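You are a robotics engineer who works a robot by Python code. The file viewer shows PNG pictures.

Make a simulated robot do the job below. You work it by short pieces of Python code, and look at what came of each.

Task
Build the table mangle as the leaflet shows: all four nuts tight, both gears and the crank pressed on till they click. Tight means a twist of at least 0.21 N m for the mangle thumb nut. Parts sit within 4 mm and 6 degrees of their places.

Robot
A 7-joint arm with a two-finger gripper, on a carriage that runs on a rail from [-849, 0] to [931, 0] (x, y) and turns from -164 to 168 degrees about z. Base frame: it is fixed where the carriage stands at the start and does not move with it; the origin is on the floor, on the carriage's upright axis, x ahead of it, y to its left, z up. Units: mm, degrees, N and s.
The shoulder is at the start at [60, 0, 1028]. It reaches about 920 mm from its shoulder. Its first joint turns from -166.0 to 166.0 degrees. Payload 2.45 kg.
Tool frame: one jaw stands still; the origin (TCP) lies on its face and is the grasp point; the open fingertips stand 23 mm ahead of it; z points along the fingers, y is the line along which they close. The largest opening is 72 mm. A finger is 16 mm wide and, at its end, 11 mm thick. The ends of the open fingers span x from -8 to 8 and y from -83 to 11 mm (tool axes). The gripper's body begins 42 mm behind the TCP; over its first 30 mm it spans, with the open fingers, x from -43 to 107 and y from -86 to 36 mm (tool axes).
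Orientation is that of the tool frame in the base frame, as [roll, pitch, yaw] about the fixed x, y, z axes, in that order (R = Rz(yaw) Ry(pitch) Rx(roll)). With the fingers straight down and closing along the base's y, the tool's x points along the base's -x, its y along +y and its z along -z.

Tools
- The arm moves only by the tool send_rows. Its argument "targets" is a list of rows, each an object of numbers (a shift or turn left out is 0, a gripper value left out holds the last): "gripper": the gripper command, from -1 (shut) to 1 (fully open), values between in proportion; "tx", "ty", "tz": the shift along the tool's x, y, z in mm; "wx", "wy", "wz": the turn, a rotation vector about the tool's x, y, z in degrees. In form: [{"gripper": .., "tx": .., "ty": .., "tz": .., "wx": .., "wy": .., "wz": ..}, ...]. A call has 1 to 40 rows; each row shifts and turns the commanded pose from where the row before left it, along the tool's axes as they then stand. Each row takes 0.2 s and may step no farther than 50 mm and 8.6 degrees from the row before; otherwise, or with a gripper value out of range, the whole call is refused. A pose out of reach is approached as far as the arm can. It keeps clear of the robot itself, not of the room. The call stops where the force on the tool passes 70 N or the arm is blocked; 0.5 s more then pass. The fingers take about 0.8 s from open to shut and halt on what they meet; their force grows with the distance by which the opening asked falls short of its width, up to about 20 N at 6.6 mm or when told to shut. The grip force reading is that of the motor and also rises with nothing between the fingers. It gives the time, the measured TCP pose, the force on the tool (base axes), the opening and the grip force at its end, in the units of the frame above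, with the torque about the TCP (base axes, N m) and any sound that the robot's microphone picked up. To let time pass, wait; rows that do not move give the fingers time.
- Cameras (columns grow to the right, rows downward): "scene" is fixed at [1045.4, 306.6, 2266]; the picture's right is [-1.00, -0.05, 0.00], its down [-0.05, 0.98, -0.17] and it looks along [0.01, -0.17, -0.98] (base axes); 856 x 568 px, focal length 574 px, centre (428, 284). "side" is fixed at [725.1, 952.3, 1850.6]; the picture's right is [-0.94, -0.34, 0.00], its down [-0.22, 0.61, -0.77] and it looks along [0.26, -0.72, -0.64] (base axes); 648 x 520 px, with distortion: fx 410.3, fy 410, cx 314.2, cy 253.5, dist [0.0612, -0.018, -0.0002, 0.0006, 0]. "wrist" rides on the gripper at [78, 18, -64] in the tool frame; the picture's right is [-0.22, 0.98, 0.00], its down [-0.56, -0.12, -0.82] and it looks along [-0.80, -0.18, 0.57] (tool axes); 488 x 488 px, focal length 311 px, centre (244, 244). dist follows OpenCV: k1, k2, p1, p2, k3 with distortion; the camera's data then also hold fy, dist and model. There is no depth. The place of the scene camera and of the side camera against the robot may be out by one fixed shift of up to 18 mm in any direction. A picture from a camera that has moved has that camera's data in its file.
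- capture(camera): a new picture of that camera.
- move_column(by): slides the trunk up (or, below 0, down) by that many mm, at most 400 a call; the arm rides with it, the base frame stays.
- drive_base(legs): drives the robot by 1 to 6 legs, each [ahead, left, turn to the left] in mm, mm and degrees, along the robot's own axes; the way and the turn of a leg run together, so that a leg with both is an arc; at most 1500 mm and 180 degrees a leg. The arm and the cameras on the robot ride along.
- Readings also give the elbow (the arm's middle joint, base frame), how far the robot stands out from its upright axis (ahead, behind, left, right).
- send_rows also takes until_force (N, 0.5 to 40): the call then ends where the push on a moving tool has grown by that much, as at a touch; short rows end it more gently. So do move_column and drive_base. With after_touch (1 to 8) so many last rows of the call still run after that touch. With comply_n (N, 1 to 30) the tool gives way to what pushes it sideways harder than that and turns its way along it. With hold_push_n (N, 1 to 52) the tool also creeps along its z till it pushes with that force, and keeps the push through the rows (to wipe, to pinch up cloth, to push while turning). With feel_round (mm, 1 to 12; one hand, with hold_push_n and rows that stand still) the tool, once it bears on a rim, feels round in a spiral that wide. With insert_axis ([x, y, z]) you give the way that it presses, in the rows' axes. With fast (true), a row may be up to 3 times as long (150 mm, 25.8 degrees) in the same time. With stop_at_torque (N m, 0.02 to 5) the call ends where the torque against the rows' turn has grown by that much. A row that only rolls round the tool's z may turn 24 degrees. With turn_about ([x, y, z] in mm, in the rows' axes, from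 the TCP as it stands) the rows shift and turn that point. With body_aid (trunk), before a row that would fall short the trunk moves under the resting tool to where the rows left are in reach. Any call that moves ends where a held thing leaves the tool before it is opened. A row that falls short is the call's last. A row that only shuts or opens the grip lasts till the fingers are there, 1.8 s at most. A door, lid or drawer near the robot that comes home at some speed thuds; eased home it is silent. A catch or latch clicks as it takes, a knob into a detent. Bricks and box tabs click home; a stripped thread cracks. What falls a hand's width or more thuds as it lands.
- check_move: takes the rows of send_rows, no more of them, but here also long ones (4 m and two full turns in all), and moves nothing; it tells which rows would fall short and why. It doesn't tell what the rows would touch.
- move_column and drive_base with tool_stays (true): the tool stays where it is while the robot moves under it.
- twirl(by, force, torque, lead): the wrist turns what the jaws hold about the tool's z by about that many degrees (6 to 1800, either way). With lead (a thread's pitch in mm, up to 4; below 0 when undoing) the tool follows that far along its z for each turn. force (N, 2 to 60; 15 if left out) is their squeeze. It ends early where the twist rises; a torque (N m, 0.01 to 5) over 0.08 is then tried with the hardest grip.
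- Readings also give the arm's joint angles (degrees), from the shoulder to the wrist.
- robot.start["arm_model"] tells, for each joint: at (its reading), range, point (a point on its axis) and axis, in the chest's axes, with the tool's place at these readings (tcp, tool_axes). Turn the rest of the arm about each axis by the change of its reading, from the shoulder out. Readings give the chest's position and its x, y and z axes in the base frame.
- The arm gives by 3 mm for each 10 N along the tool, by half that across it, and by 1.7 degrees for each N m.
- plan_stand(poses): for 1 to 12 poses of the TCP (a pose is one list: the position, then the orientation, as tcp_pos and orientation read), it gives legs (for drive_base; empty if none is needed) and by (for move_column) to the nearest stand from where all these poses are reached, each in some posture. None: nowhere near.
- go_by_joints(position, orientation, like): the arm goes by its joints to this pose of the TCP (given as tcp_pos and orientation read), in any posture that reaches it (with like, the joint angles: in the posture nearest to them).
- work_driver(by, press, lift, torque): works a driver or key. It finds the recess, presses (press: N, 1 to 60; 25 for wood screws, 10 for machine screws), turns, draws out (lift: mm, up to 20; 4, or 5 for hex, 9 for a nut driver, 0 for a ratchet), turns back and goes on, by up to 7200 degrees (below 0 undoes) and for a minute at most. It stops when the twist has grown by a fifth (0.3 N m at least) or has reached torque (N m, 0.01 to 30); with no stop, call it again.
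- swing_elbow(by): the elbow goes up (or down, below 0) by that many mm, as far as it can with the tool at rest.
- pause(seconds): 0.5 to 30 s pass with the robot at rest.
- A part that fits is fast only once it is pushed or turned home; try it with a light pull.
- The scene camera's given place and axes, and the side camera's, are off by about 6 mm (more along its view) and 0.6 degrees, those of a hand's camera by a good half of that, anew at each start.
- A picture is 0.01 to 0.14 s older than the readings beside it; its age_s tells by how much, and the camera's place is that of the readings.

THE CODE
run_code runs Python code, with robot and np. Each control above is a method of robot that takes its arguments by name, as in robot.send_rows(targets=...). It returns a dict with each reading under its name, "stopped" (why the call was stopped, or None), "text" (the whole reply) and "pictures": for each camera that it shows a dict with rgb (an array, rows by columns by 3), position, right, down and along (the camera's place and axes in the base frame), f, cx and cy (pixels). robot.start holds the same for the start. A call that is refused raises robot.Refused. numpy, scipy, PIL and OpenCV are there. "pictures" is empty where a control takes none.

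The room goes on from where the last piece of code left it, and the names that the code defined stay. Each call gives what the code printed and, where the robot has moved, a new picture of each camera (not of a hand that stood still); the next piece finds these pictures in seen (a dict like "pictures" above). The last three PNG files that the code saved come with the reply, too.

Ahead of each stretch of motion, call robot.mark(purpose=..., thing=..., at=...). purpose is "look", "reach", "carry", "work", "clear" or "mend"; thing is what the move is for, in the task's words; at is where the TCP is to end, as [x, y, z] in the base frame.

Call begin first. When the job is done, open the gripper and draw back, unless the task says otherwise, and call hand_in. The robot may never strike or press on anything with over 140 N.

Request:
begin()

```text
The code runs in /workdir/runs/start0.
clock: 0.0
tcp_pos: [335.0, -305.4, 1132.4]
orientation: [179.9, 0.0, 180.0]
contact_force: [-0.1, 0.9, -0.4]
ft_torque: [0.01, -0.01, 0.01]
width: 72.0
gripper_force: 0.0
joint angles: [72.7, 10.3, 28.5, 107.0, -26.6, 75.5, -63.3]
elbow: [108.6, -95.2, 1420.6]
trunk travel left (down, up): [-511.0, 79.0]
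robot x, y, heading: [-1.5, -2.0, -0.0]
stands out: [1141.0, 1059.0, 232.0, 391.0]
chest position: [0.3, 0.6, 1027.7]
chest axes: [[1.0, 0.0, 0.0], [0.0, 1.0, 0.0], [0.0, 0.0, 1.0]]
at 0 s; pictures: scene, wrist, side
```

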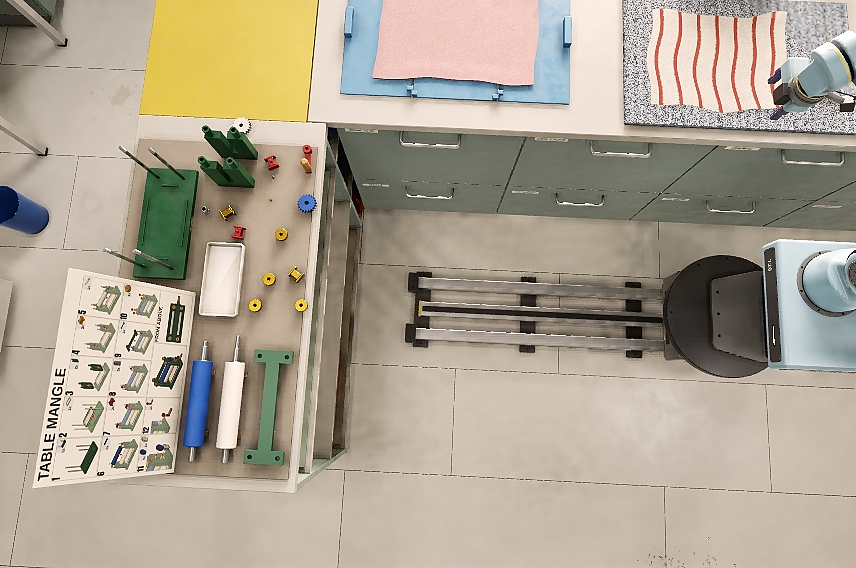

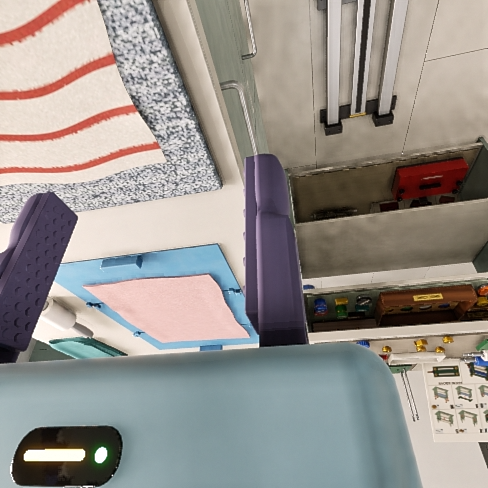

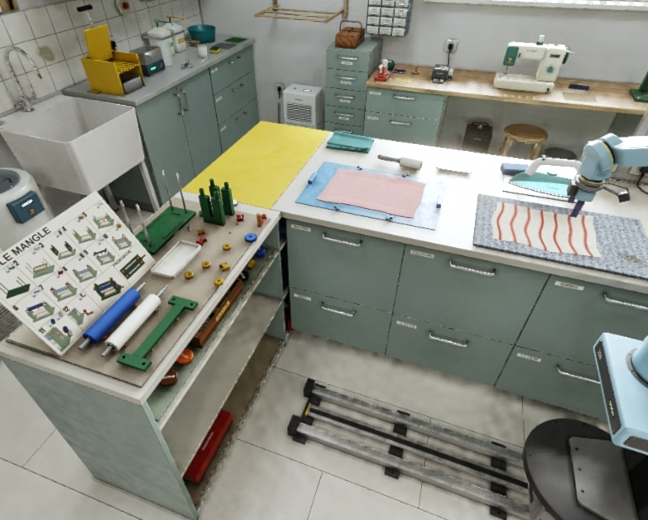

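```python
import numpy as np, cv2
from PIL import Image
print(robot.start.keys())
for k,v in robot.start.items():
    if k not in('pictures',): print(k, v)
P=robot.start['pictures']
for k,p in P.items():
    print(k,{a:(b if a!='rgb' else b.shape) for a,b in p.items()})
def crop(p,x0,y0,x1,y1,s,name,rot=0):
    im=Image.fromarray(np.asarray(p['rgb'] if isinstance(p,dict) else p).astype(np.uint8)).crop((x0,y0,x1,y1))
    im=im.resize((int((x1-x0)*s),int((y1-y0)*s)),Image.LANCZOS)
    if rot: im=im.rotate(rot,expand=True)
    im.save(name)
crop(P['scene'],25,255,205,495,6,'a.png',-90)
crop(P['scene'],95,105,335,325,5,'b.png')
crop(P['side'],0,160,290,400,4,'c.png')
```

```text
dict_keys(['stopped', 'text', 'clock', 'tcp_pos', 'orientation', 'contact_force', 'ft_torque', 'width', 'gripper_force', 'joint angles', 'elbow', 'trunk travel left (down, up)', 'robot x, y, heading', 'stands out', 'chest position', 'chest axes', 'pictures', 'arm_model'])
stopped None
text clock: 0.0
tcp_pos: [335.0, -305.4, 1132.4]
orientation: [179.9, 0.0, 180.0]
contact_force: [-0.1, 0.9, -0.4]
ft_torque: [0.01, -0.01, 0.01]
width: 72.0
gripper_force: 0.0
joint angles: [72.7, 10.3, 28.5, 107.0, -26.6, 75.5, -63.3]
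elbow: [108.6, -95.2, 1420.6]
trunk travel left (down, up): [-511.0, 79.0]
robot x, y, heading: [-1.5, -2.0, -0.0]
stands out: [1141.0, 1059.0, 232.0, 391.0]
chest position: [0.3, 0.6, 1027.7]
chest axes: [[1.0, 0.0, 0.0], [0.0, 1.0, 0.0], [0.0, 0.0, 1.0]]
clock 0.0
tcp_pos [335.0, -305.4, 1132.4]
orientation [179.9, 0.0, 180.0]
contact_force [-0.1, 0.9, -0.4]
ft_torque [0.01, -0.01, 0.01]
width 72.0
gripper_force 0.0
joint angles [72.7, 10.3, 28.5, 107.0, -26.6, 75.5, -63.3]
elbow [108.6, -95.2, 1420.6]
trunk travel left (down, up) [-511.0, 79.0]
robot x, y, heading [-1.5, -2.0, -0.0]
stands out [1141.0, 1059.0, 232.0, 391.0]
chest position [0.3, 0.6, 1027.7]
chest axes [[1.0, 0.0, 0.0], [0.0, 1.0, 0.0], [0.0, 0.0, 1.0]]
arm_model {'at': [72.67, 10.33, 28.47, 107.0, -26.63, 75.46, -63.32], 'range': [[-164.0, 164.0], [-84.0, 118.0], [-147.0, 147.0], [2.0, 147.0], [-164.0, 164.0], [-164.0, 164.0], [-172.0, 172.0]], 'point': [[60.0, 0.0, -168.4], [60.0, 0.0, 0.0], [66.5, -20.8, 119.8], [109.0, -95.6, 393.3], [188.0, -172.1, 382.1], [334.8, -305.2, 285.4], [334.8, -305.2, 215.4]], 'axis': [[0.0, 0.0, -1.0], [0.9546, 0.2979, 0.0], [0.0534, -0.1711, 0.9838], [0.6994, 0.7096, 0.0855], [0.666, -0.6036, -0.4383], [0.7738, 0.3885, -0.5003], [-0.0001, -0.0002, -1.0]], 'slides': [False, False, False, False, False, False, False], 'tcp': [334.7, -305.2, 103.8], 'tool_axes': [[-1.0, 0.0002, 0.0001], [0.0002, 1.0, -0.0002], [-0.0001, -0.0002, -1.0]]}
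scene {'position': array([1045.4,  306.6, 2266. ]), 'right': array([-0.9988, -0.05  ,  0.    ]), 'down': array([-0.0492,  0.9834, -0.1749]), 'along': array([ 0.0087, -0.1747, -0.9846]), 'f': 574.0, 'cx': 428.0, 'cy': 284.0, 'age_s': 0.022, 'rgb': (568, 856, 3)}
wrist {'position': array([ 257.3, -287.6, 1196.4]), 'right': array([2.191e-01, 9.757e-01, 4.000e-04]), 'down': array([ 0.5609, -0.1262,  0.8183]), 'along': array([ 0.7984, -0.179 , -0.5749]), 'f': 311.3, 'cx': 244.0, 'cy': 244.0, 'age_s': 0.042, 'rgb': (488, 488, 3)}
side {'position': array([ 725.1,  952.3, 1850.6]), 'right': array([-0.9414, -0.3372,  0.    ]), 'down': array([-0.217 ,  0.606 , -0.7652]), 'along': array([ 0.258 , -0.7204, -0.6437]), 'f': 410.3, 'cx': 314.2, 'cy': 253.5, 'fy': 410.0, 'dist': array([ 0.0612, -0.018 , -0.0002,  0.0006,  0.    ]), 'model': 'radial', 'age_s': 0.052, 'rgb': (520, 648, 3)}
at 0 s; pictures: a.png, b.png, c.png
```

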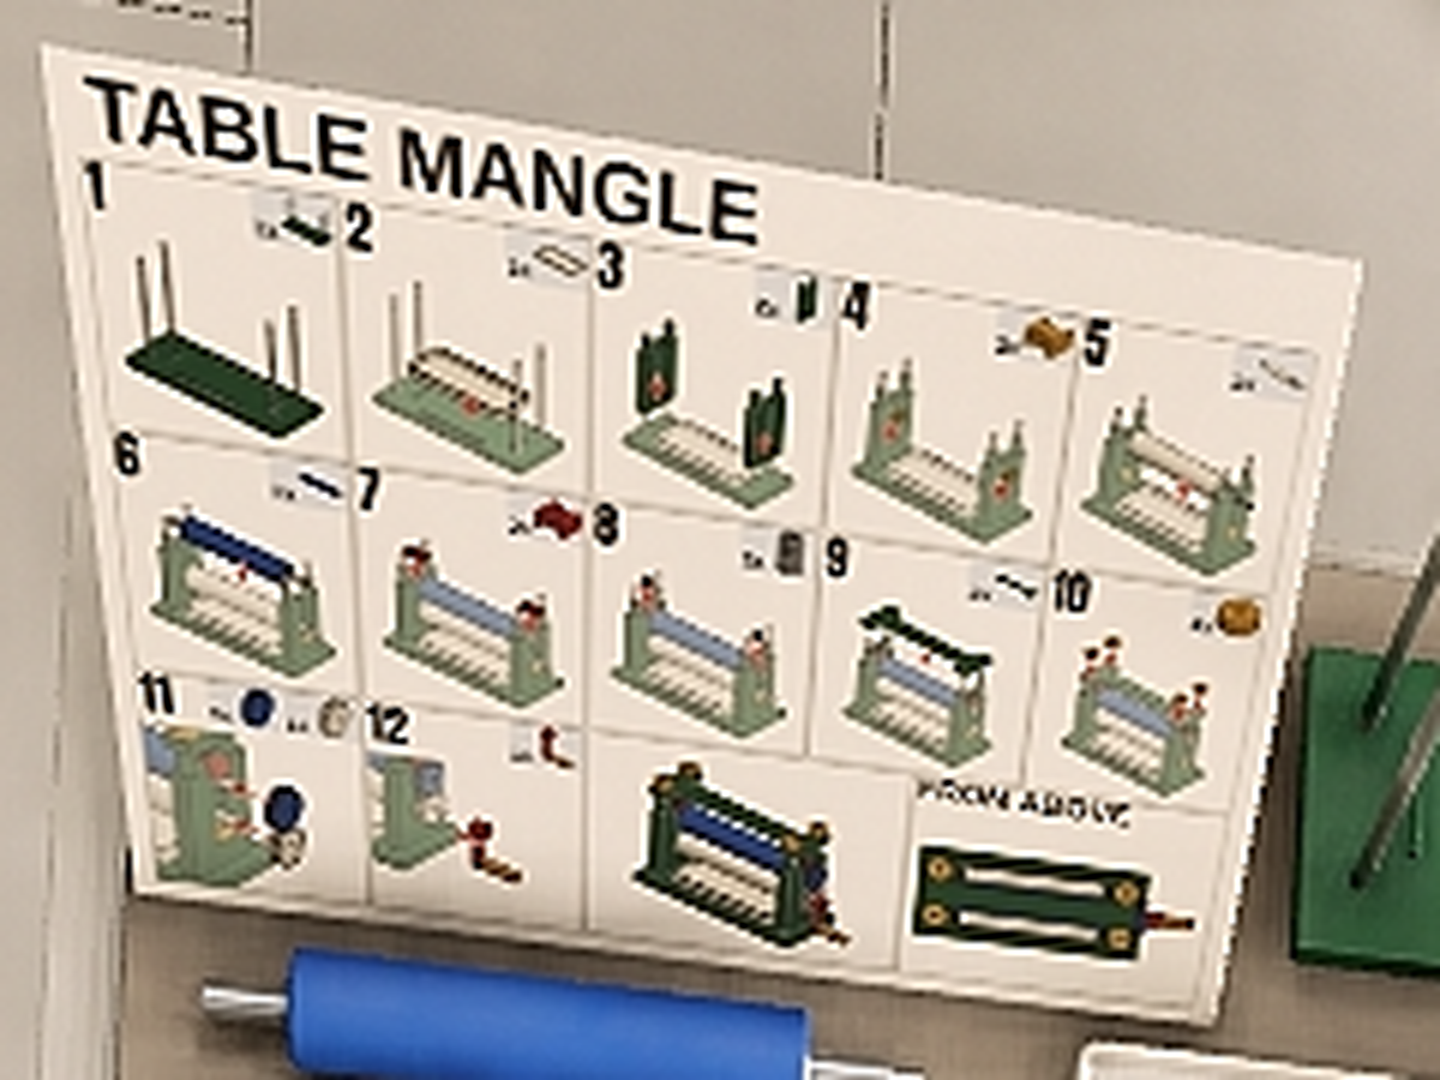

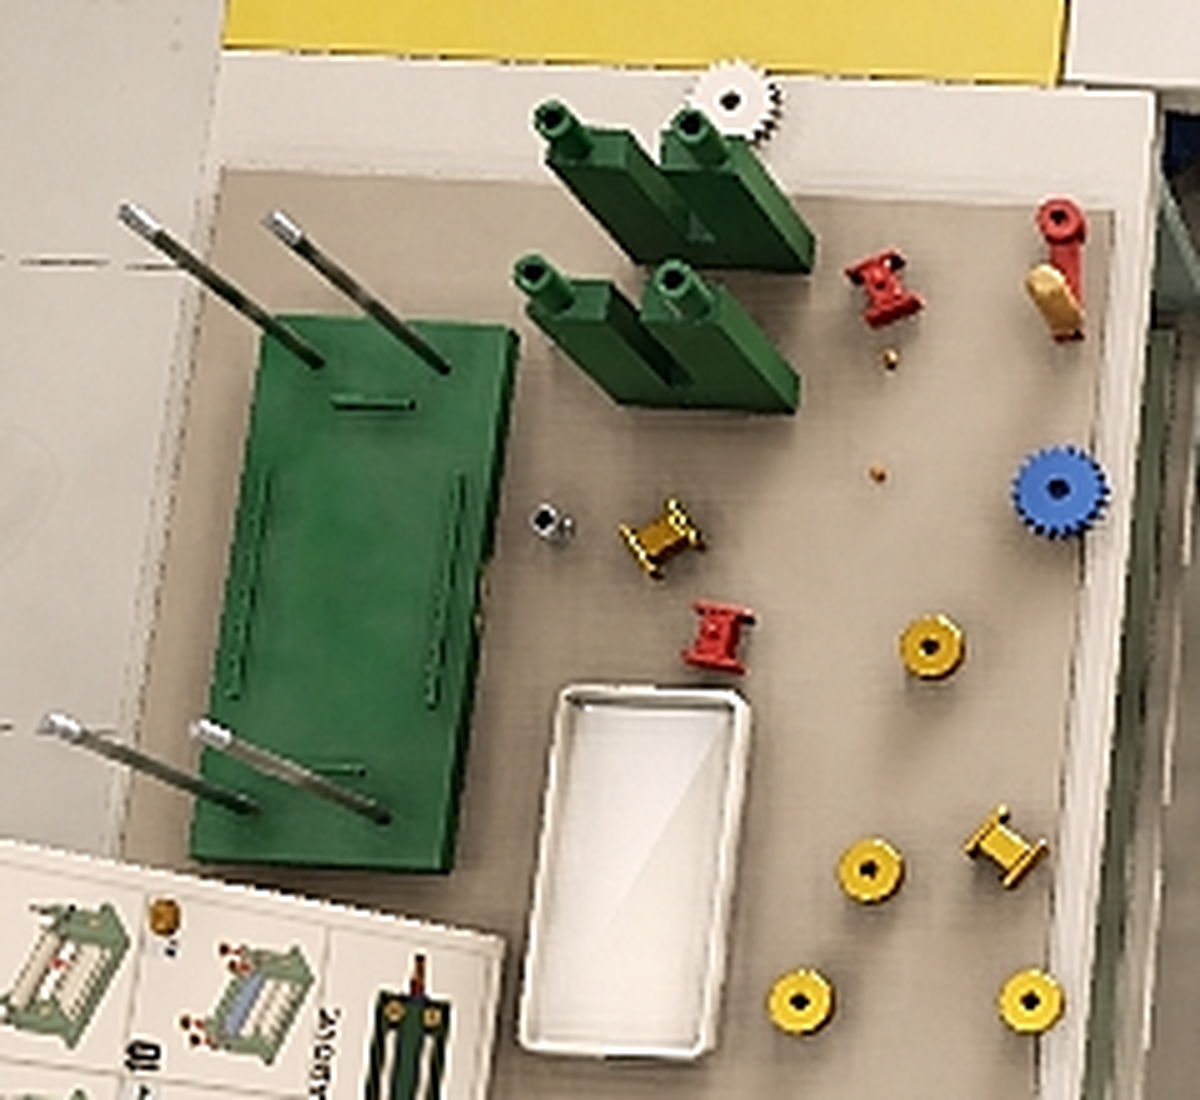

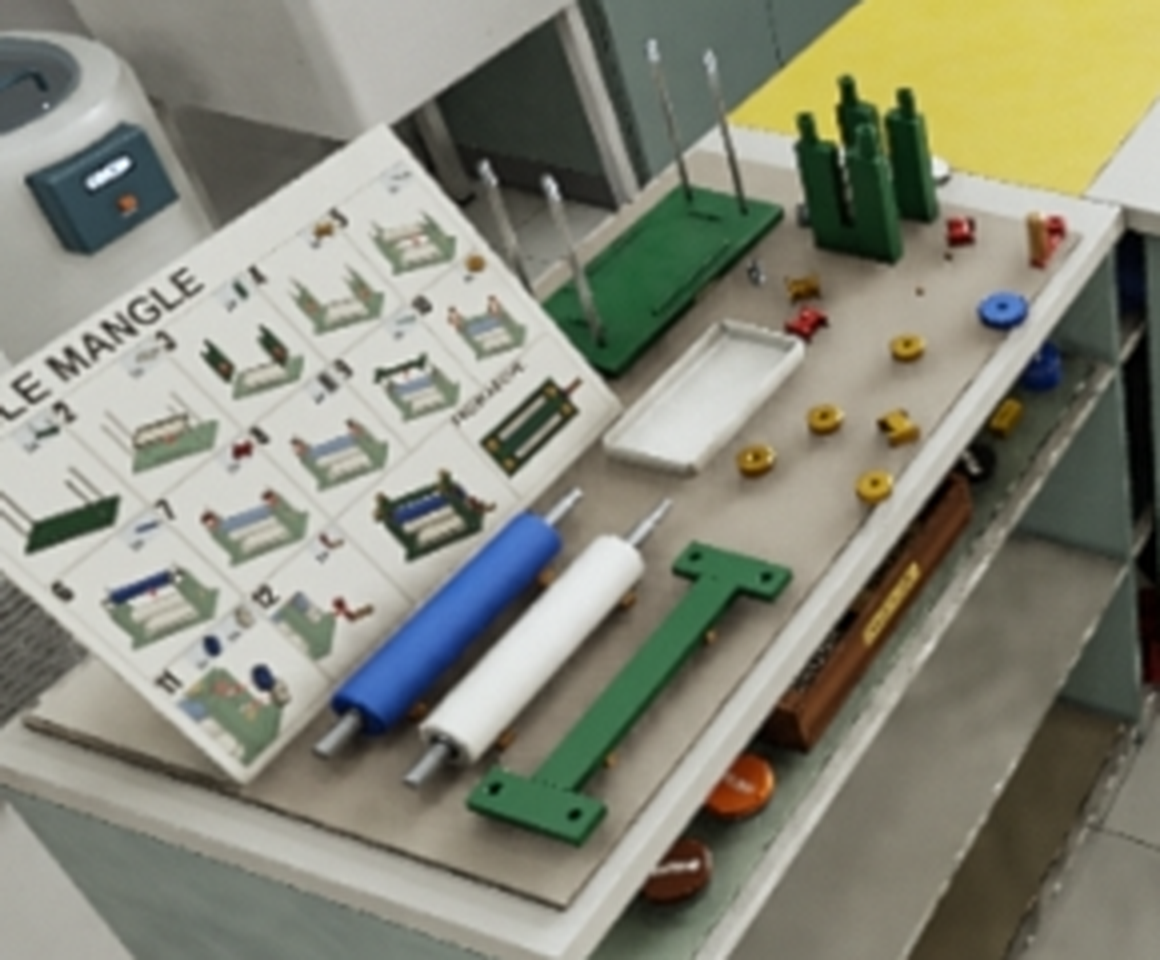

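```python
import time
def grab(cam,n=1):
    ims=[];p=None
    for i in range(n):
        r=robot.capture(camera=cam); p=r['pictures'][cam]; ims.append(np.asarray(p['rgb']).astype(float))
    p=dict(p); p['rgb']=np.clip(np.mean(ims,0),0,255).astype(np.uint8); return p
S0=grab('scene',6); D0=grab('side',6)
def ray(p,u,v):
    if 'dist' in p:
        K=np.array([[p['f'],0,p['cx']],[0,p.get('fy',p['f']),p['cy']],[0,0,1.]])
        xy=cv2.undistortPoints(np.array([[[u,v]]],float),K,np.array(p['dist']))[0,0]
    else: xy=((u-p['cx'])/p['f'],(v-p['cy'])/p['f'])
    d=np.array(p['along'])+xy[0]*np.array(p['right'])+xy[1]*np.array(p['down'])
    return np.array(p['position'],float),d/np.linalg.norm(d)
def proj(p,X):
    X=np.atleast_2d(np.array(X,float))-np.array(p['position'])
    z=X@np.array(p['along']); x=X@np.array(p['right'])/z; y=X@np.array(p['down'])/z
    if 'dist' in p:
        k1,k2,p1,p2,k3=p['dist']; r2=x*x+y*y; rr=1+k1*r2+k2*r2*r2+k3*r2**3
        x,y=x*rr+2*p1*x*y+p2*(r2+2*x*x), y*rr+p1*(r2+2*y*y)+2*p2*x*y
    return np.squeeze(np.stack([p['cx']+p['f']*x,p['cy']+p.get('fy',p['f'])*y],-1))
def onz(p,u,v,z):
    o,d=ray(p,u,v); return o+d*(z-o[2])/d[2]
def tri(*obs):
    A=np.zeros((3,3));b=np.zeros(3);R=[]
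    for p,u,v in obs:
        o,d=ray(p,u,v); M=np.eye(3)-np.outer(d,d); A+=M;b+=M@o;R.append((M,o))
    X=np.linalg.solve(A,b); return X,[round(float(np.linalg.norm(M@(X-o))),1) for M,o in R]
np.set_printoptions(precision=1,suppress=True)
sb=lambda x,y:(S0,95+x/5,105+y/5)
sc=lambda x,y:(D0,x/4,160+y/4)
pts={'rodtop_far_-y':((127,212),(653,42)),'rodtop_near_-y':((272,218),(710,53)),'rodtop_far_+y':((50,722),(484,163)),'rodtop_near_+y':((203,730),(549,178)),
'rodbase_far-y':((320,365),(688,199)),'rodbase_near-y':((447,372),(742,211)),'rodbase_near+y':((385,820),(600,342)),
'bluegear':((1058,488),(1003,308)),'nut1':((930,646),(907,344)),'nut2':((869,870),(825,415)),'nut3':((799,1000),(756,457)),'nut4':((1030,1000),(875,483)),
'cheekA_far':((532,272),(805,116)),'cheekA_near':((673,278),(865,127)),'cheekB_far':((552,119),(846,78)),'cheekB_near':((689,126),(904,91)),
'crumb':((878,474),(919,291)),'spring':((545,518),(755,265)),'brass1':((662,537),(802,285)),'brass2':((1006,846),(898,425)),'red1':((718,636),(806,320)),'red2':((883,288),(961,229)),
'crankhandletop':((1043,280),(1037,215))}
for k,(a,b) in pts.items(): print(k,*tri(sb(*a),sc(*b)))
crop(S0,25,255,205,495,6,'a.png',-90)
crop(S0,170,320,320,490,6,'b.png')
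crop(D0,160,160,290,290,8,'c.png')
```

```text
rodtop_far_-y [1740.  -174.7 1081.6] [3.5, 3.5]
rodtop_near_-y [1676.6 -174.5 1082.2] [2.8, 2.8]
rodtop_far_+y [1739.    56.5 1086. ] [1.5, 1.5]
rodtop_near_+y [1674.2   56.7 1085.8] [1.4, 1.4]
rodbase_far-y [1738.6 -168.1  907.7] [0.2, 0.2]
rodbase_near-y [1674.9 -167.2  908.6] [0.4, 0.4]
rodbase_near+y [1673.7   60.4  912.8] [0.6, 0.6]
bluegear [1368.7 -127.6  894.6] [1.0, 1.0]
nut1 [1422.8  -41.9  901.2] [1.1, 1.1]
nut2 [1440.6   70.9  903.1] [1.7, 1.7]
nut3 [1468.4  135.4  901.3] [1.8, 1.8]
nut4 [1357.8  130.1  901.6] [1.5, 1.5]
cheekA_far [1582.5 -173.3 1034.4] [1.2, 1.2]
cheekA_near [1517.8 -172.8 1036.3] [1.0, 1.0]
cheekB_far [1581.7 -246.9 1035.6] [1.2, 1.2]
cheekB_near [1519.4 -247.8 1033.1] [1.5, 1.5]
crumb [1461.4 -132.4  887.6] [0.6, 0.6]
spring [1617.5  -96.6  904.5] [1.3, 1.3]
brass1 [1562.2  -91.   898.5] [0.1, 0.1]
brass2 [1378.    55.3  897.1] [0.6, 0.6]
red1 [1527.4  -41.5  901.7] [0.7, 0.7]
red2 [1464.9 -227.   897.4] [1.3, 1.3]
crankhandletop [1373.2 -218.1  941.6] [2.1, 2.1]
at 0 s; pictures: a.png, b.png, c.png
```

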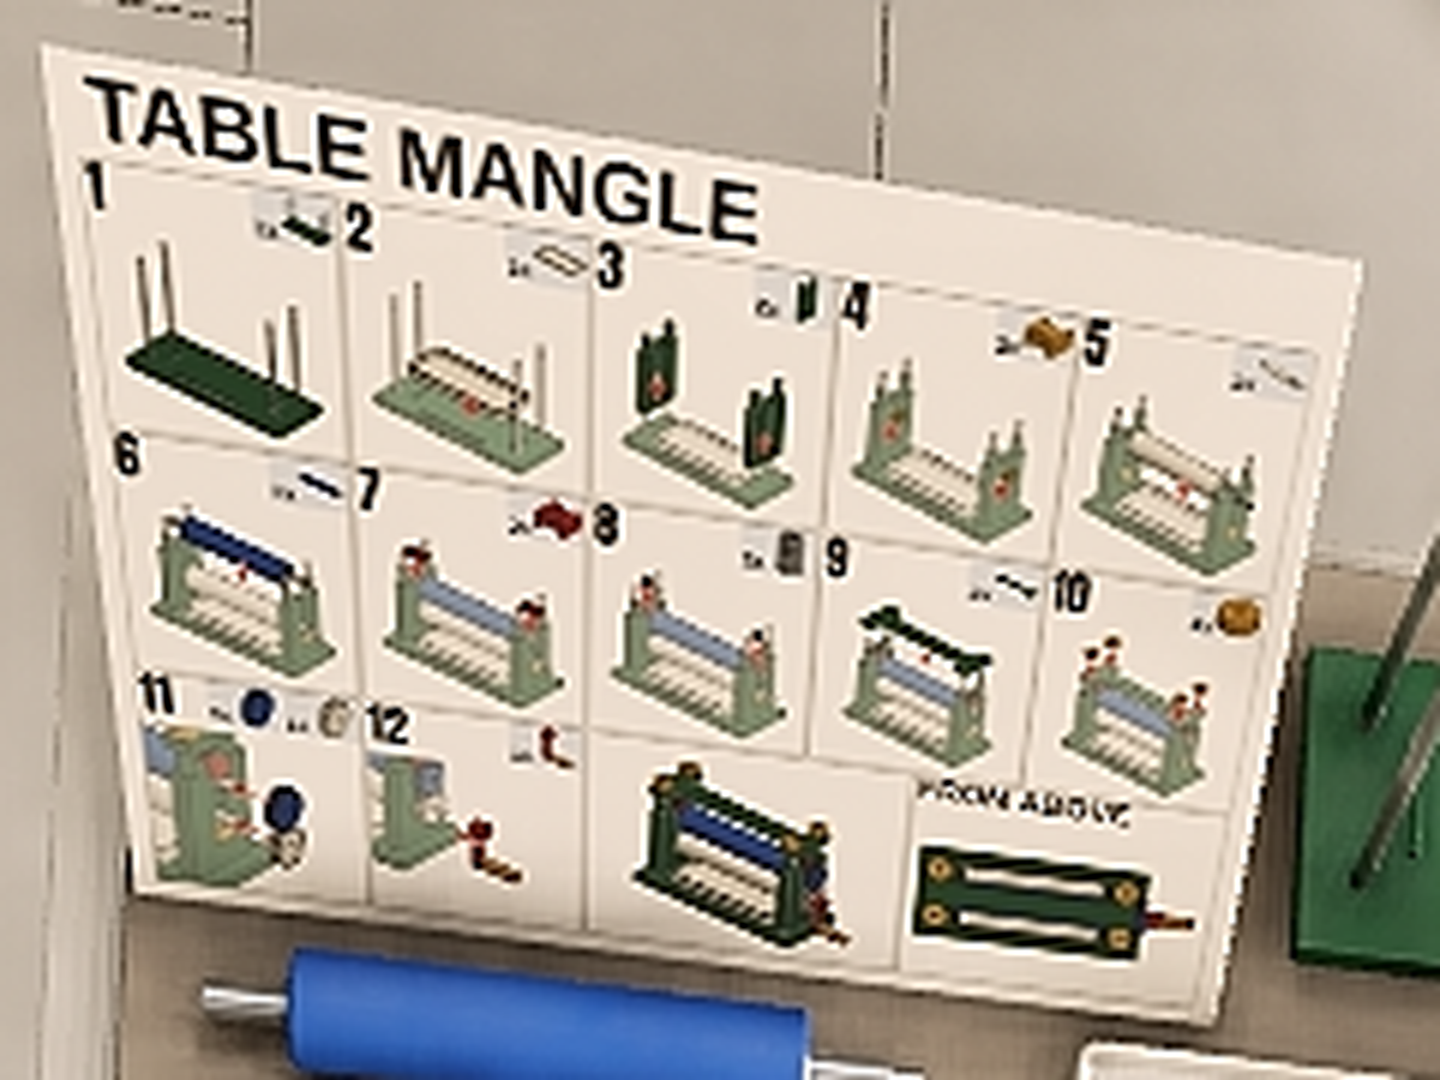

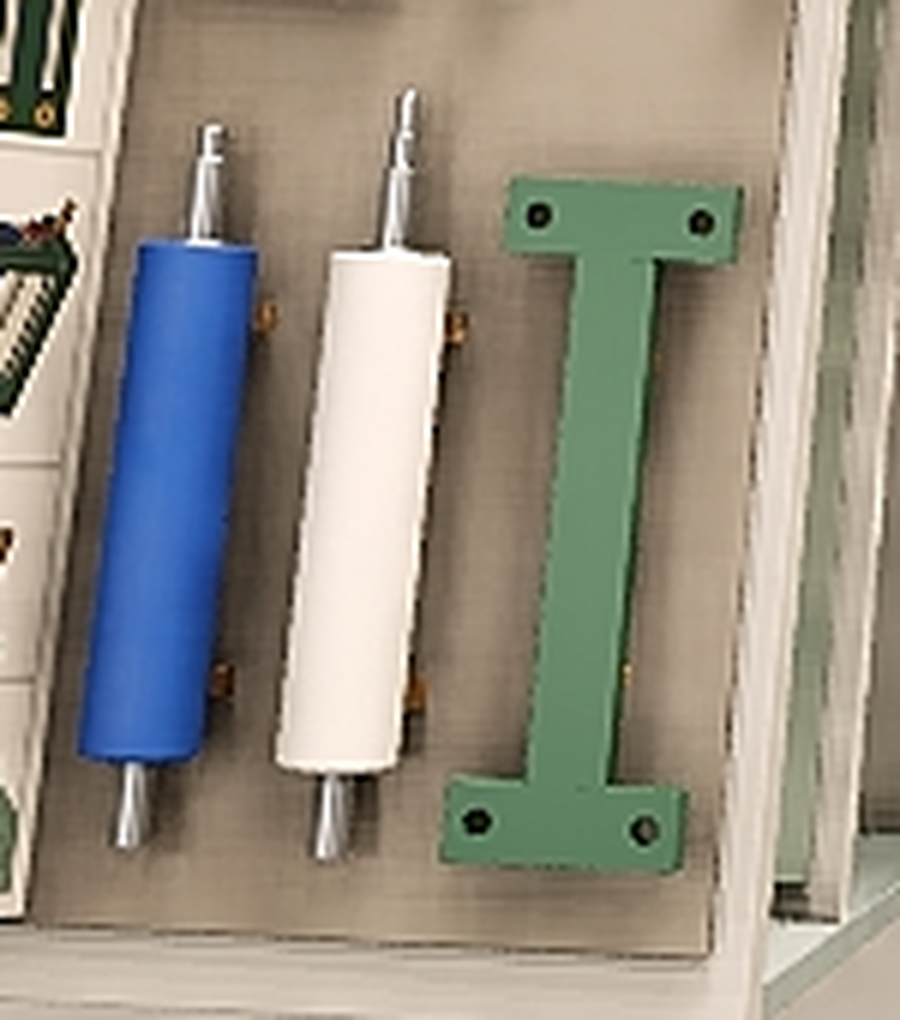

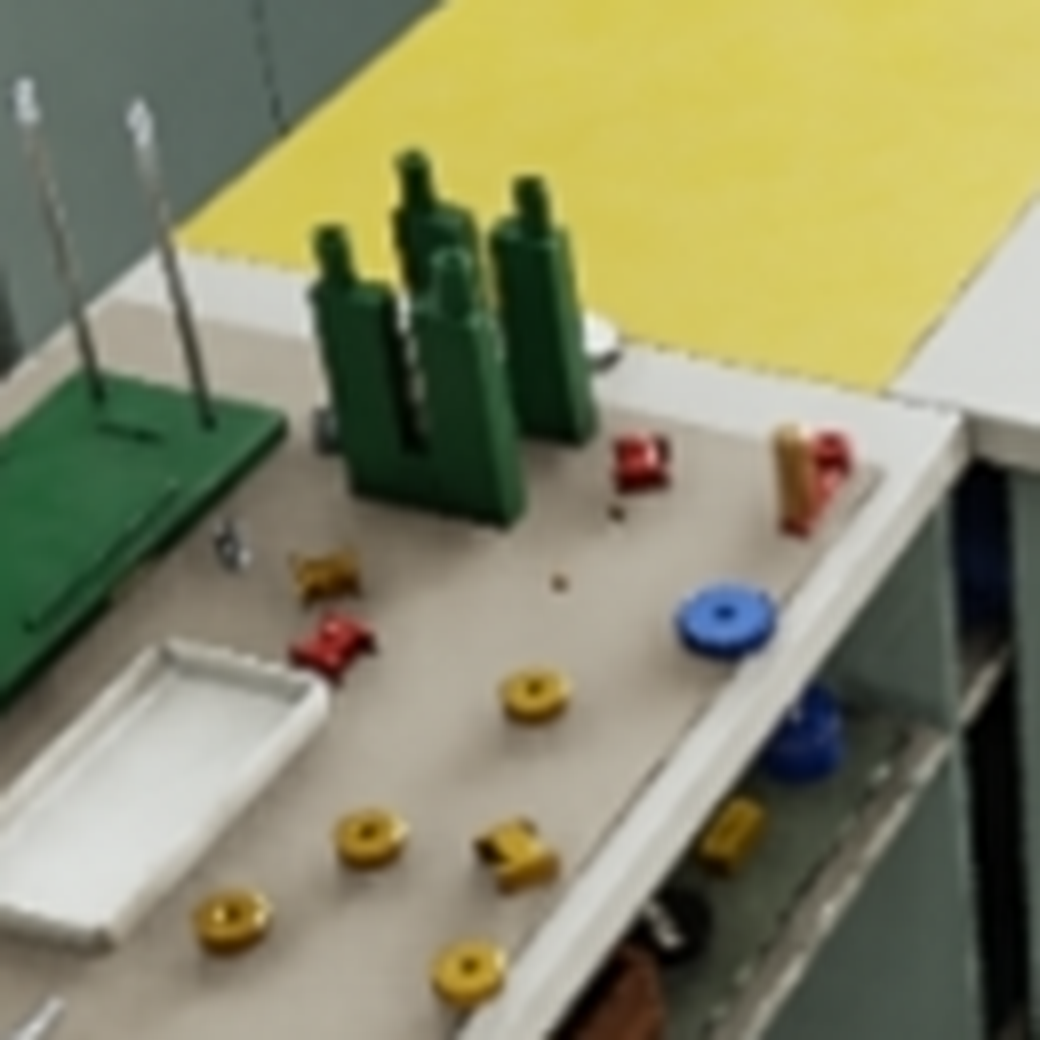

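```python
for pose in [[1740,-175,1090,180,0,180],[1740,57,1090,180,0,180],[1676,-175,1090,180,0,180],[1700,-175,1090,180,0,180],[1710,-175,1130,180,0,180],[1710,-50,930,180,0,180],[1660,-175,1200,180,0,180]]:
    try:
        r=robot.plan_stand(poses=[pose]); print(pose,r['text'])
    except Exception as e: print(pose,'ERR',e)
from scipy.spatial.transform import Rotation as Rot
def Rm(o): return Rot.from_euler('xyz',o,degrees=True).as_matrix()
T=np.array(robot.start['tcp_pos']);R=Rm(robot.start['orientation'])
tips=[T+R@np.array(v) for v in ([0,5.5,23],[0,-77.5,23],[0,0,0])]
print(proj(S0,tips),proj(D0,tips))
def show(p,x0,y0,x1,y1,s,name,pts=None,lines=None,rot=0,grid=0):
    im=np.asarray(p['rgb']).astype(np.uint8)[y0:y1,x0:x1]
    im=np.ascontiguousarray(cv2.resize(im,None,fx=s,fy=s,interpolation=cv2.INTER_CUBIC))
    f=lambda q:(int(round((q[0]-x0)*s)),int(round((q[1]-y0)*s)))
    if pts is not None:
        for q in np.atleast_2d(proj(p,pts)):
            cv2.drawMarker(im,f(q),(255,0,255),cv2.MARKER_CROSS,12,1)
    if lines is not None:
        for L in lines:
            Q=np.atleast_2d(proj(p,L))
            for a,b in zip(Q[:-1],Q[1:]): cv2.line(im,f(a),f(b),(255,0,255),1,cv2.LINE_AA)
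    I=Image.fromarray(im)
    if rot: I=I.rotate(rot,expand=True)
    I.save(name)
show(S0,740,50,856,140,8,'a.png',tips)
show(D0,540,150,630,240,8,'b.png',tips)
show(S0,110,150,230,290,8,'c.png')
```

```text
[1740, -175, 1090, 180, 0, 180] legs: None
by: None
[1740, 57, 1090, 180, 0, 180] legs: None
by: None
[1676, -175, 1090, 180, 0, 180] legs: None
by: None
[1700, -175, 1090, 180, 0, 180] legs: None
by: None
[1710, -175, 1130, 180, 0, 180] legs: None
by: None
[1710, -50, 930, 180, 0, 180] legs: None
by: None
[1660, -175, 1200, 180, 0, 180] legs: None
by: None
[[770.9 117.6]
 [768.8  82.1]
 [777.1 110.1]] [[573.2 218.4]
 [570.3 204.3]
 [576.2 211.2]]
at 0 s; pictures: scene, wrist, side, a.png, b.png, c.png
```

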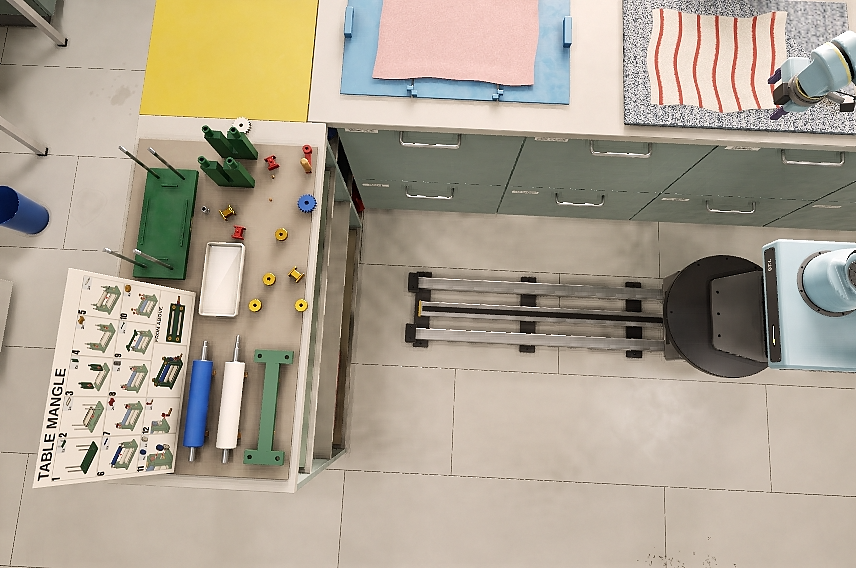

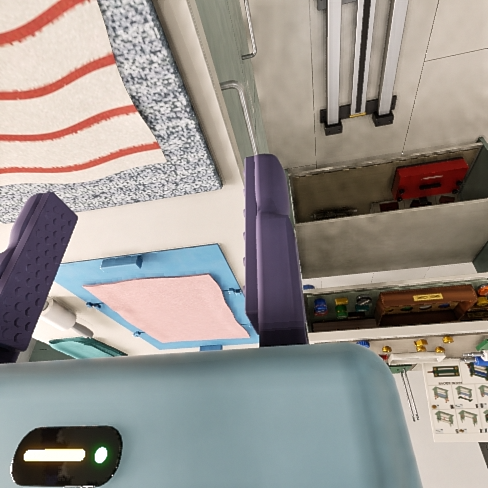

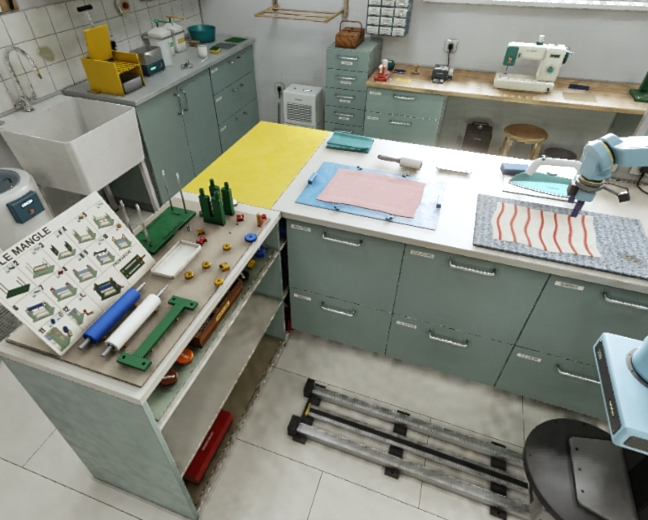

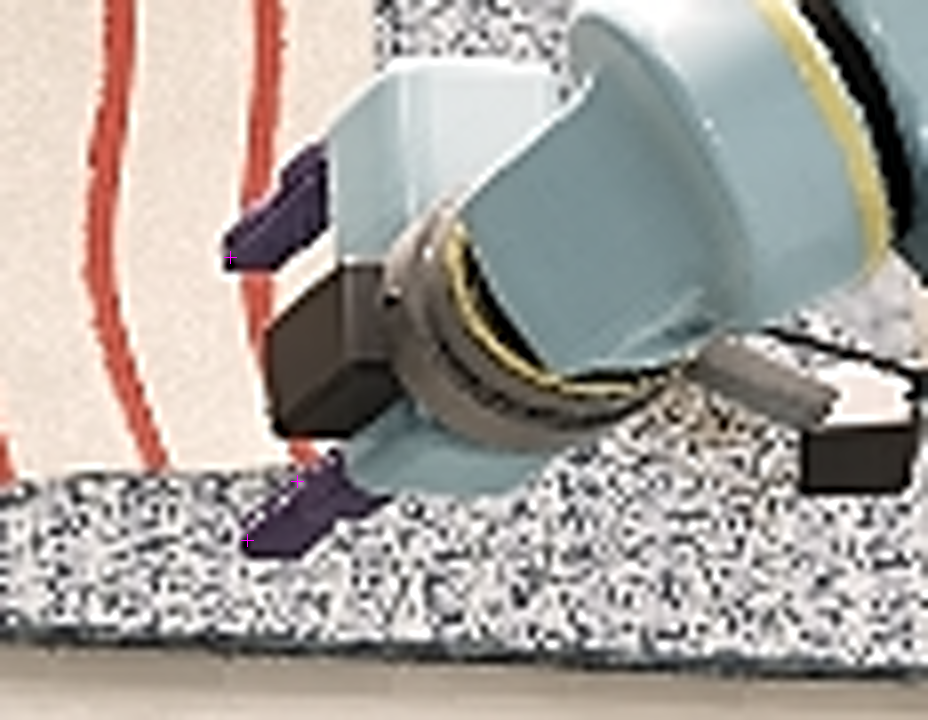

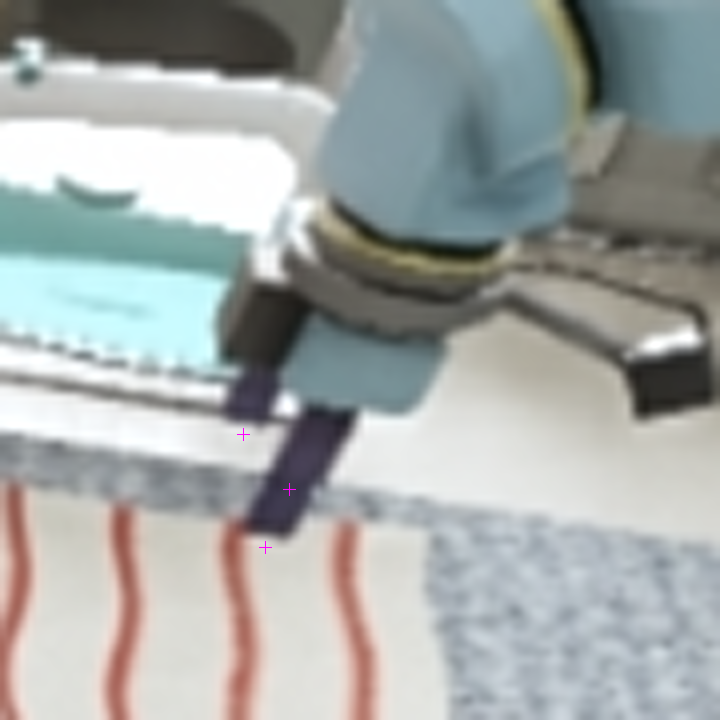

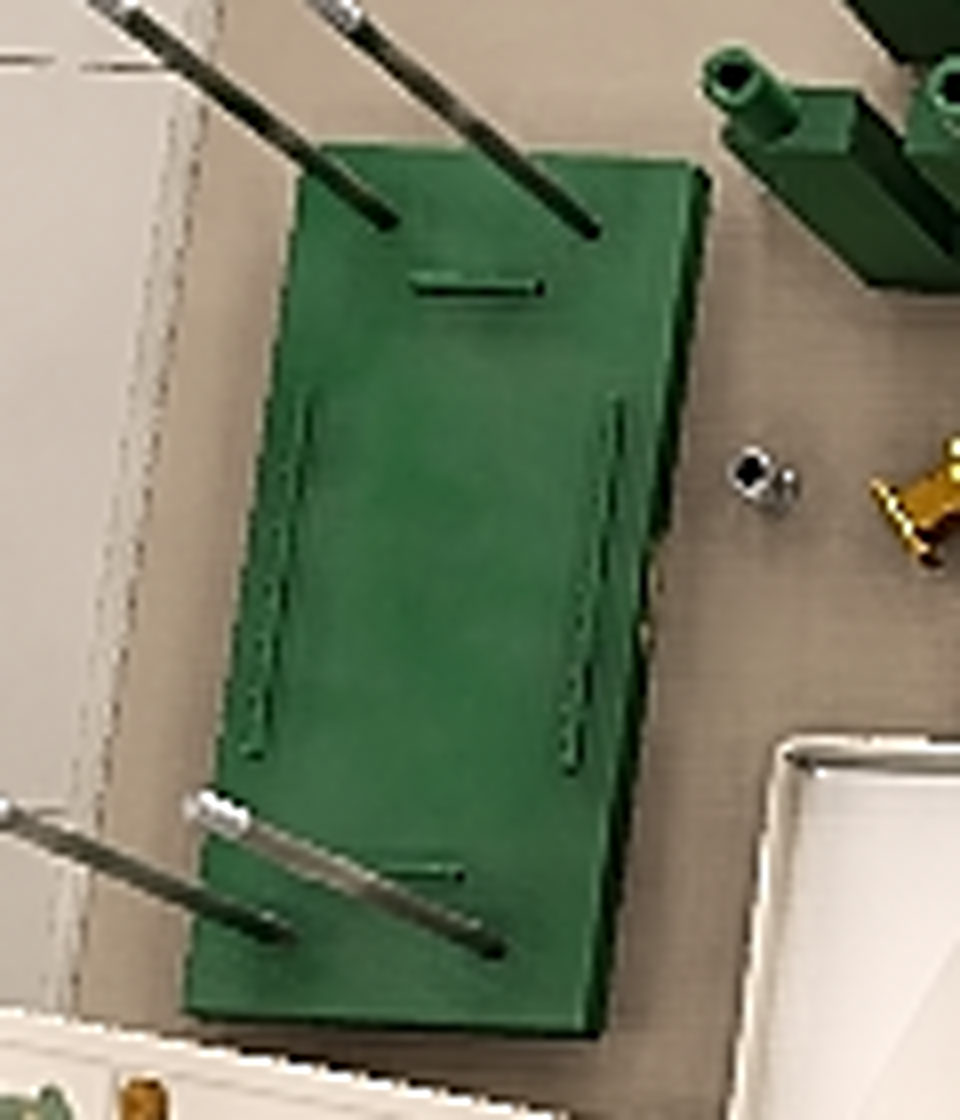

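```python
for y in (-175,57):
  for z in (930,1090,1230):
    out=[]
    for x in range(1500,1760,25):
        r=robot.plan_stand(poses=[[x,y,z,180,0,180]])
        out.append((x,r['text'].replace('\n',' ')))
    ok=[o for o in out if 'None' not in o[1]]
    print(y,z,ok[0] if ok else None,ok[-1] if ok else None)
print(r.keys())
print(robot.plan_stand(poses=[[1740,-175,1090,180,-30,180]])['text'],robot.plan_stand(poses=[[1740,-175,1090,180,30,180]])['text'])
```

```text
-175 930 (1500, 'legs: [[900.0, 0.0, 0.0]] by: 0.0') (1650, 'legs: [[928.1, 0.0, 0.0]] by: 0.0')
-175 1090 (1500, 'legs: [[928.1, 0.0, 0.0]] by: 0.0') (1600, 'legs: [[928.1, 0.0, 0.0]] by: 0.0')
-175 1230 (1500, 'legs: [[928.1, 0.0, 0.0]] by: 0.0') (1525, 'legs: [[928.1, 0.0, 0.0]] by: 0.0')
57 930 (1500, 'legs: [[900.0, 0.0, 0.0]] by: 0.0') (1675, 'legs: [[928.1, 0.0, 0.0]] by: 0.0')
57 1090 (1500, 'legs: [[928.1, 0.0, 0.0]] by: 0.0') (1625, 'legs: [[928.1, 0.0, 0.0]] by: 0.0')
57 1230 (1500, 'legs: [[928.1, 0.0, 0.0]] by: 0.0') (1550, 'legs: [[928.1, 0.0, 0.0]] by: 0.0')
dict_keys(['stopped', 'text', 'legs', 'by', 'pictures'])
legs: None
by: None legs: None
by: None
at 0 s; pictures: scene, wrist, side
```

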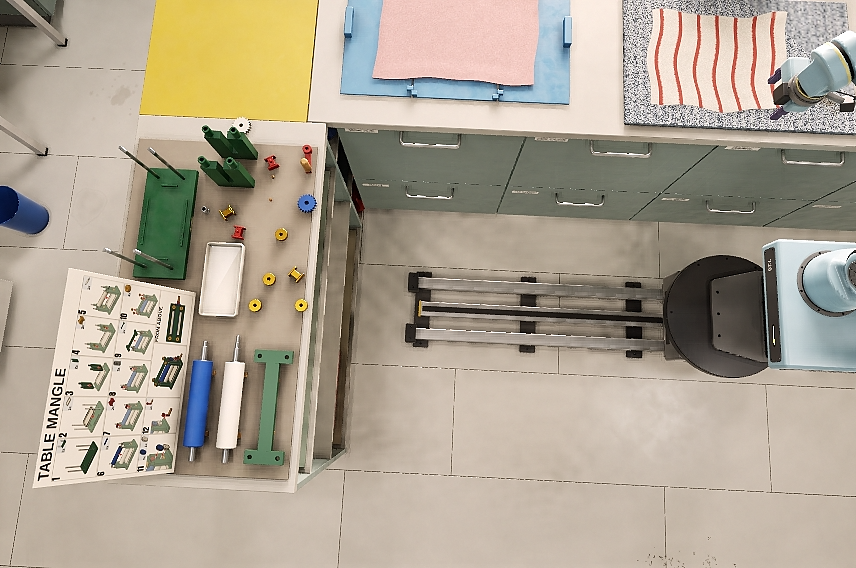

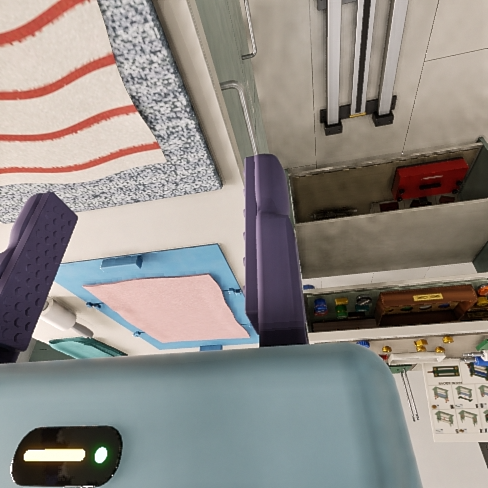

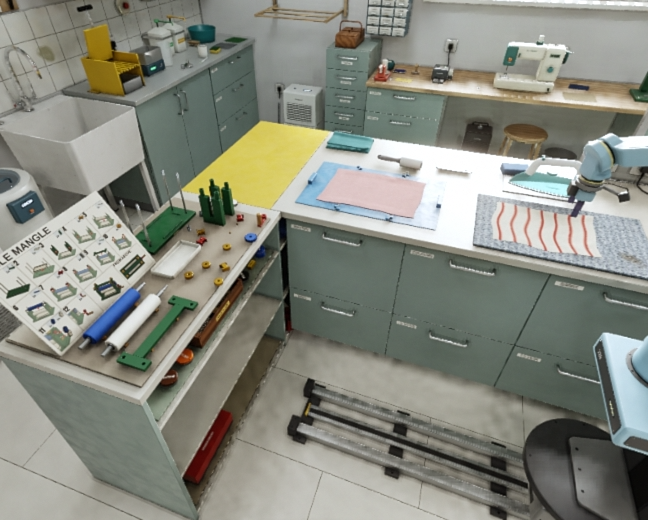

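```python
ST={}
def upd(r,pr=True):
    if 'tcp_pos' in r:
        ST['p']=np.array(r['tcp_pos'],float); ST['R']=Rm(r['orientation']); ST['r']=r
        if pr: print('t',r['clock'],'p',r['tcp_pos'],'o',r['orientation'],'F',r['contact_force'],'T',r['ft_torque'],'w',r['width'],'gf',r['gripper_force'],'q',r['joint angles'],'stop:',r['stopped'],[l for l in r['text'].split('\n') if l.split(':')[0] not in ('clock','tcp_pos','orientation','contact_force','ft_torque','width','gripper_force','joint angles','elbow','trunk travel left (down, up)','robot x, y, heading','stands out','chest position','chest axes')])
    return r
robot.mark(purpose='reach',thing='drip tray',at=[1265,-305,1211])
r=upd(robot.move_column(by=79))
r=upd(robot.drive_base(legs=[[932,0,0]]))
print(r['text'])
W={}
def wcap(name,n=3):
    p=grab('wrist',n); p['tp']=ST['p'].copy(); p['tR']=ST['R'].copy(); W[name]=p; return p
p=wcap('w0')
show(p,0,0,488,488,2.5,'a.png',rot=180)
```

```text
t 1.5 p [335.4, -305.6, 1210.0] o [179.9, 0.0, 180.0] F [0.4, 0.8, -0.2] T [-0.01, -0.01, 0.03] w 72.0 gf 0.1 q [72.4, 10.3, 28.2, 107.1, -26.5, 75.4, -63.3] stop: None []
t 6.7 p [1260.9, -307.5, 1211.8] o [180.0, 0.0, 179.6] F [0.9, -0.2, -0.7] T [0.01, 0.03, 0.0] w 72.0 gf 0.1 q [72.5, 10.3, 28.2, 107.0, -26.6, 75.4, -63.4] stop: None []
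clock: 6.7
tcp_pos: [1260.9, -307.5, 1211.8]
orientation: [180.0, 0.0, 179.6]
contact_force: [0.9, -0.2, -0.7]
ft_torque: [0.01, 0.03, 0.0]
width: 72.0
gripper_force: 0.1
joint angles: [72.5, 10.3, 28.2, 107.0, -26.6, 75.4, -63.4]
elbow: [1036.7, -98.1, 1500.1]
trunk travel left (down, up): [-590.0, 0.0]
robot x, y, heading: [931.8, 0.8, -0.2]
stands out: [398.0, 1988.0, 232.0, 391.0]
chest position: [927.2, 0.6, 1107.0]
chest axes: [[1.0, -0.006, -0.0002], [0.006, 1.0, 0.0001], [0.0002, -0.0001, 1.0]]
at 7 s; pictures: scene, wrist, side, a.png
```

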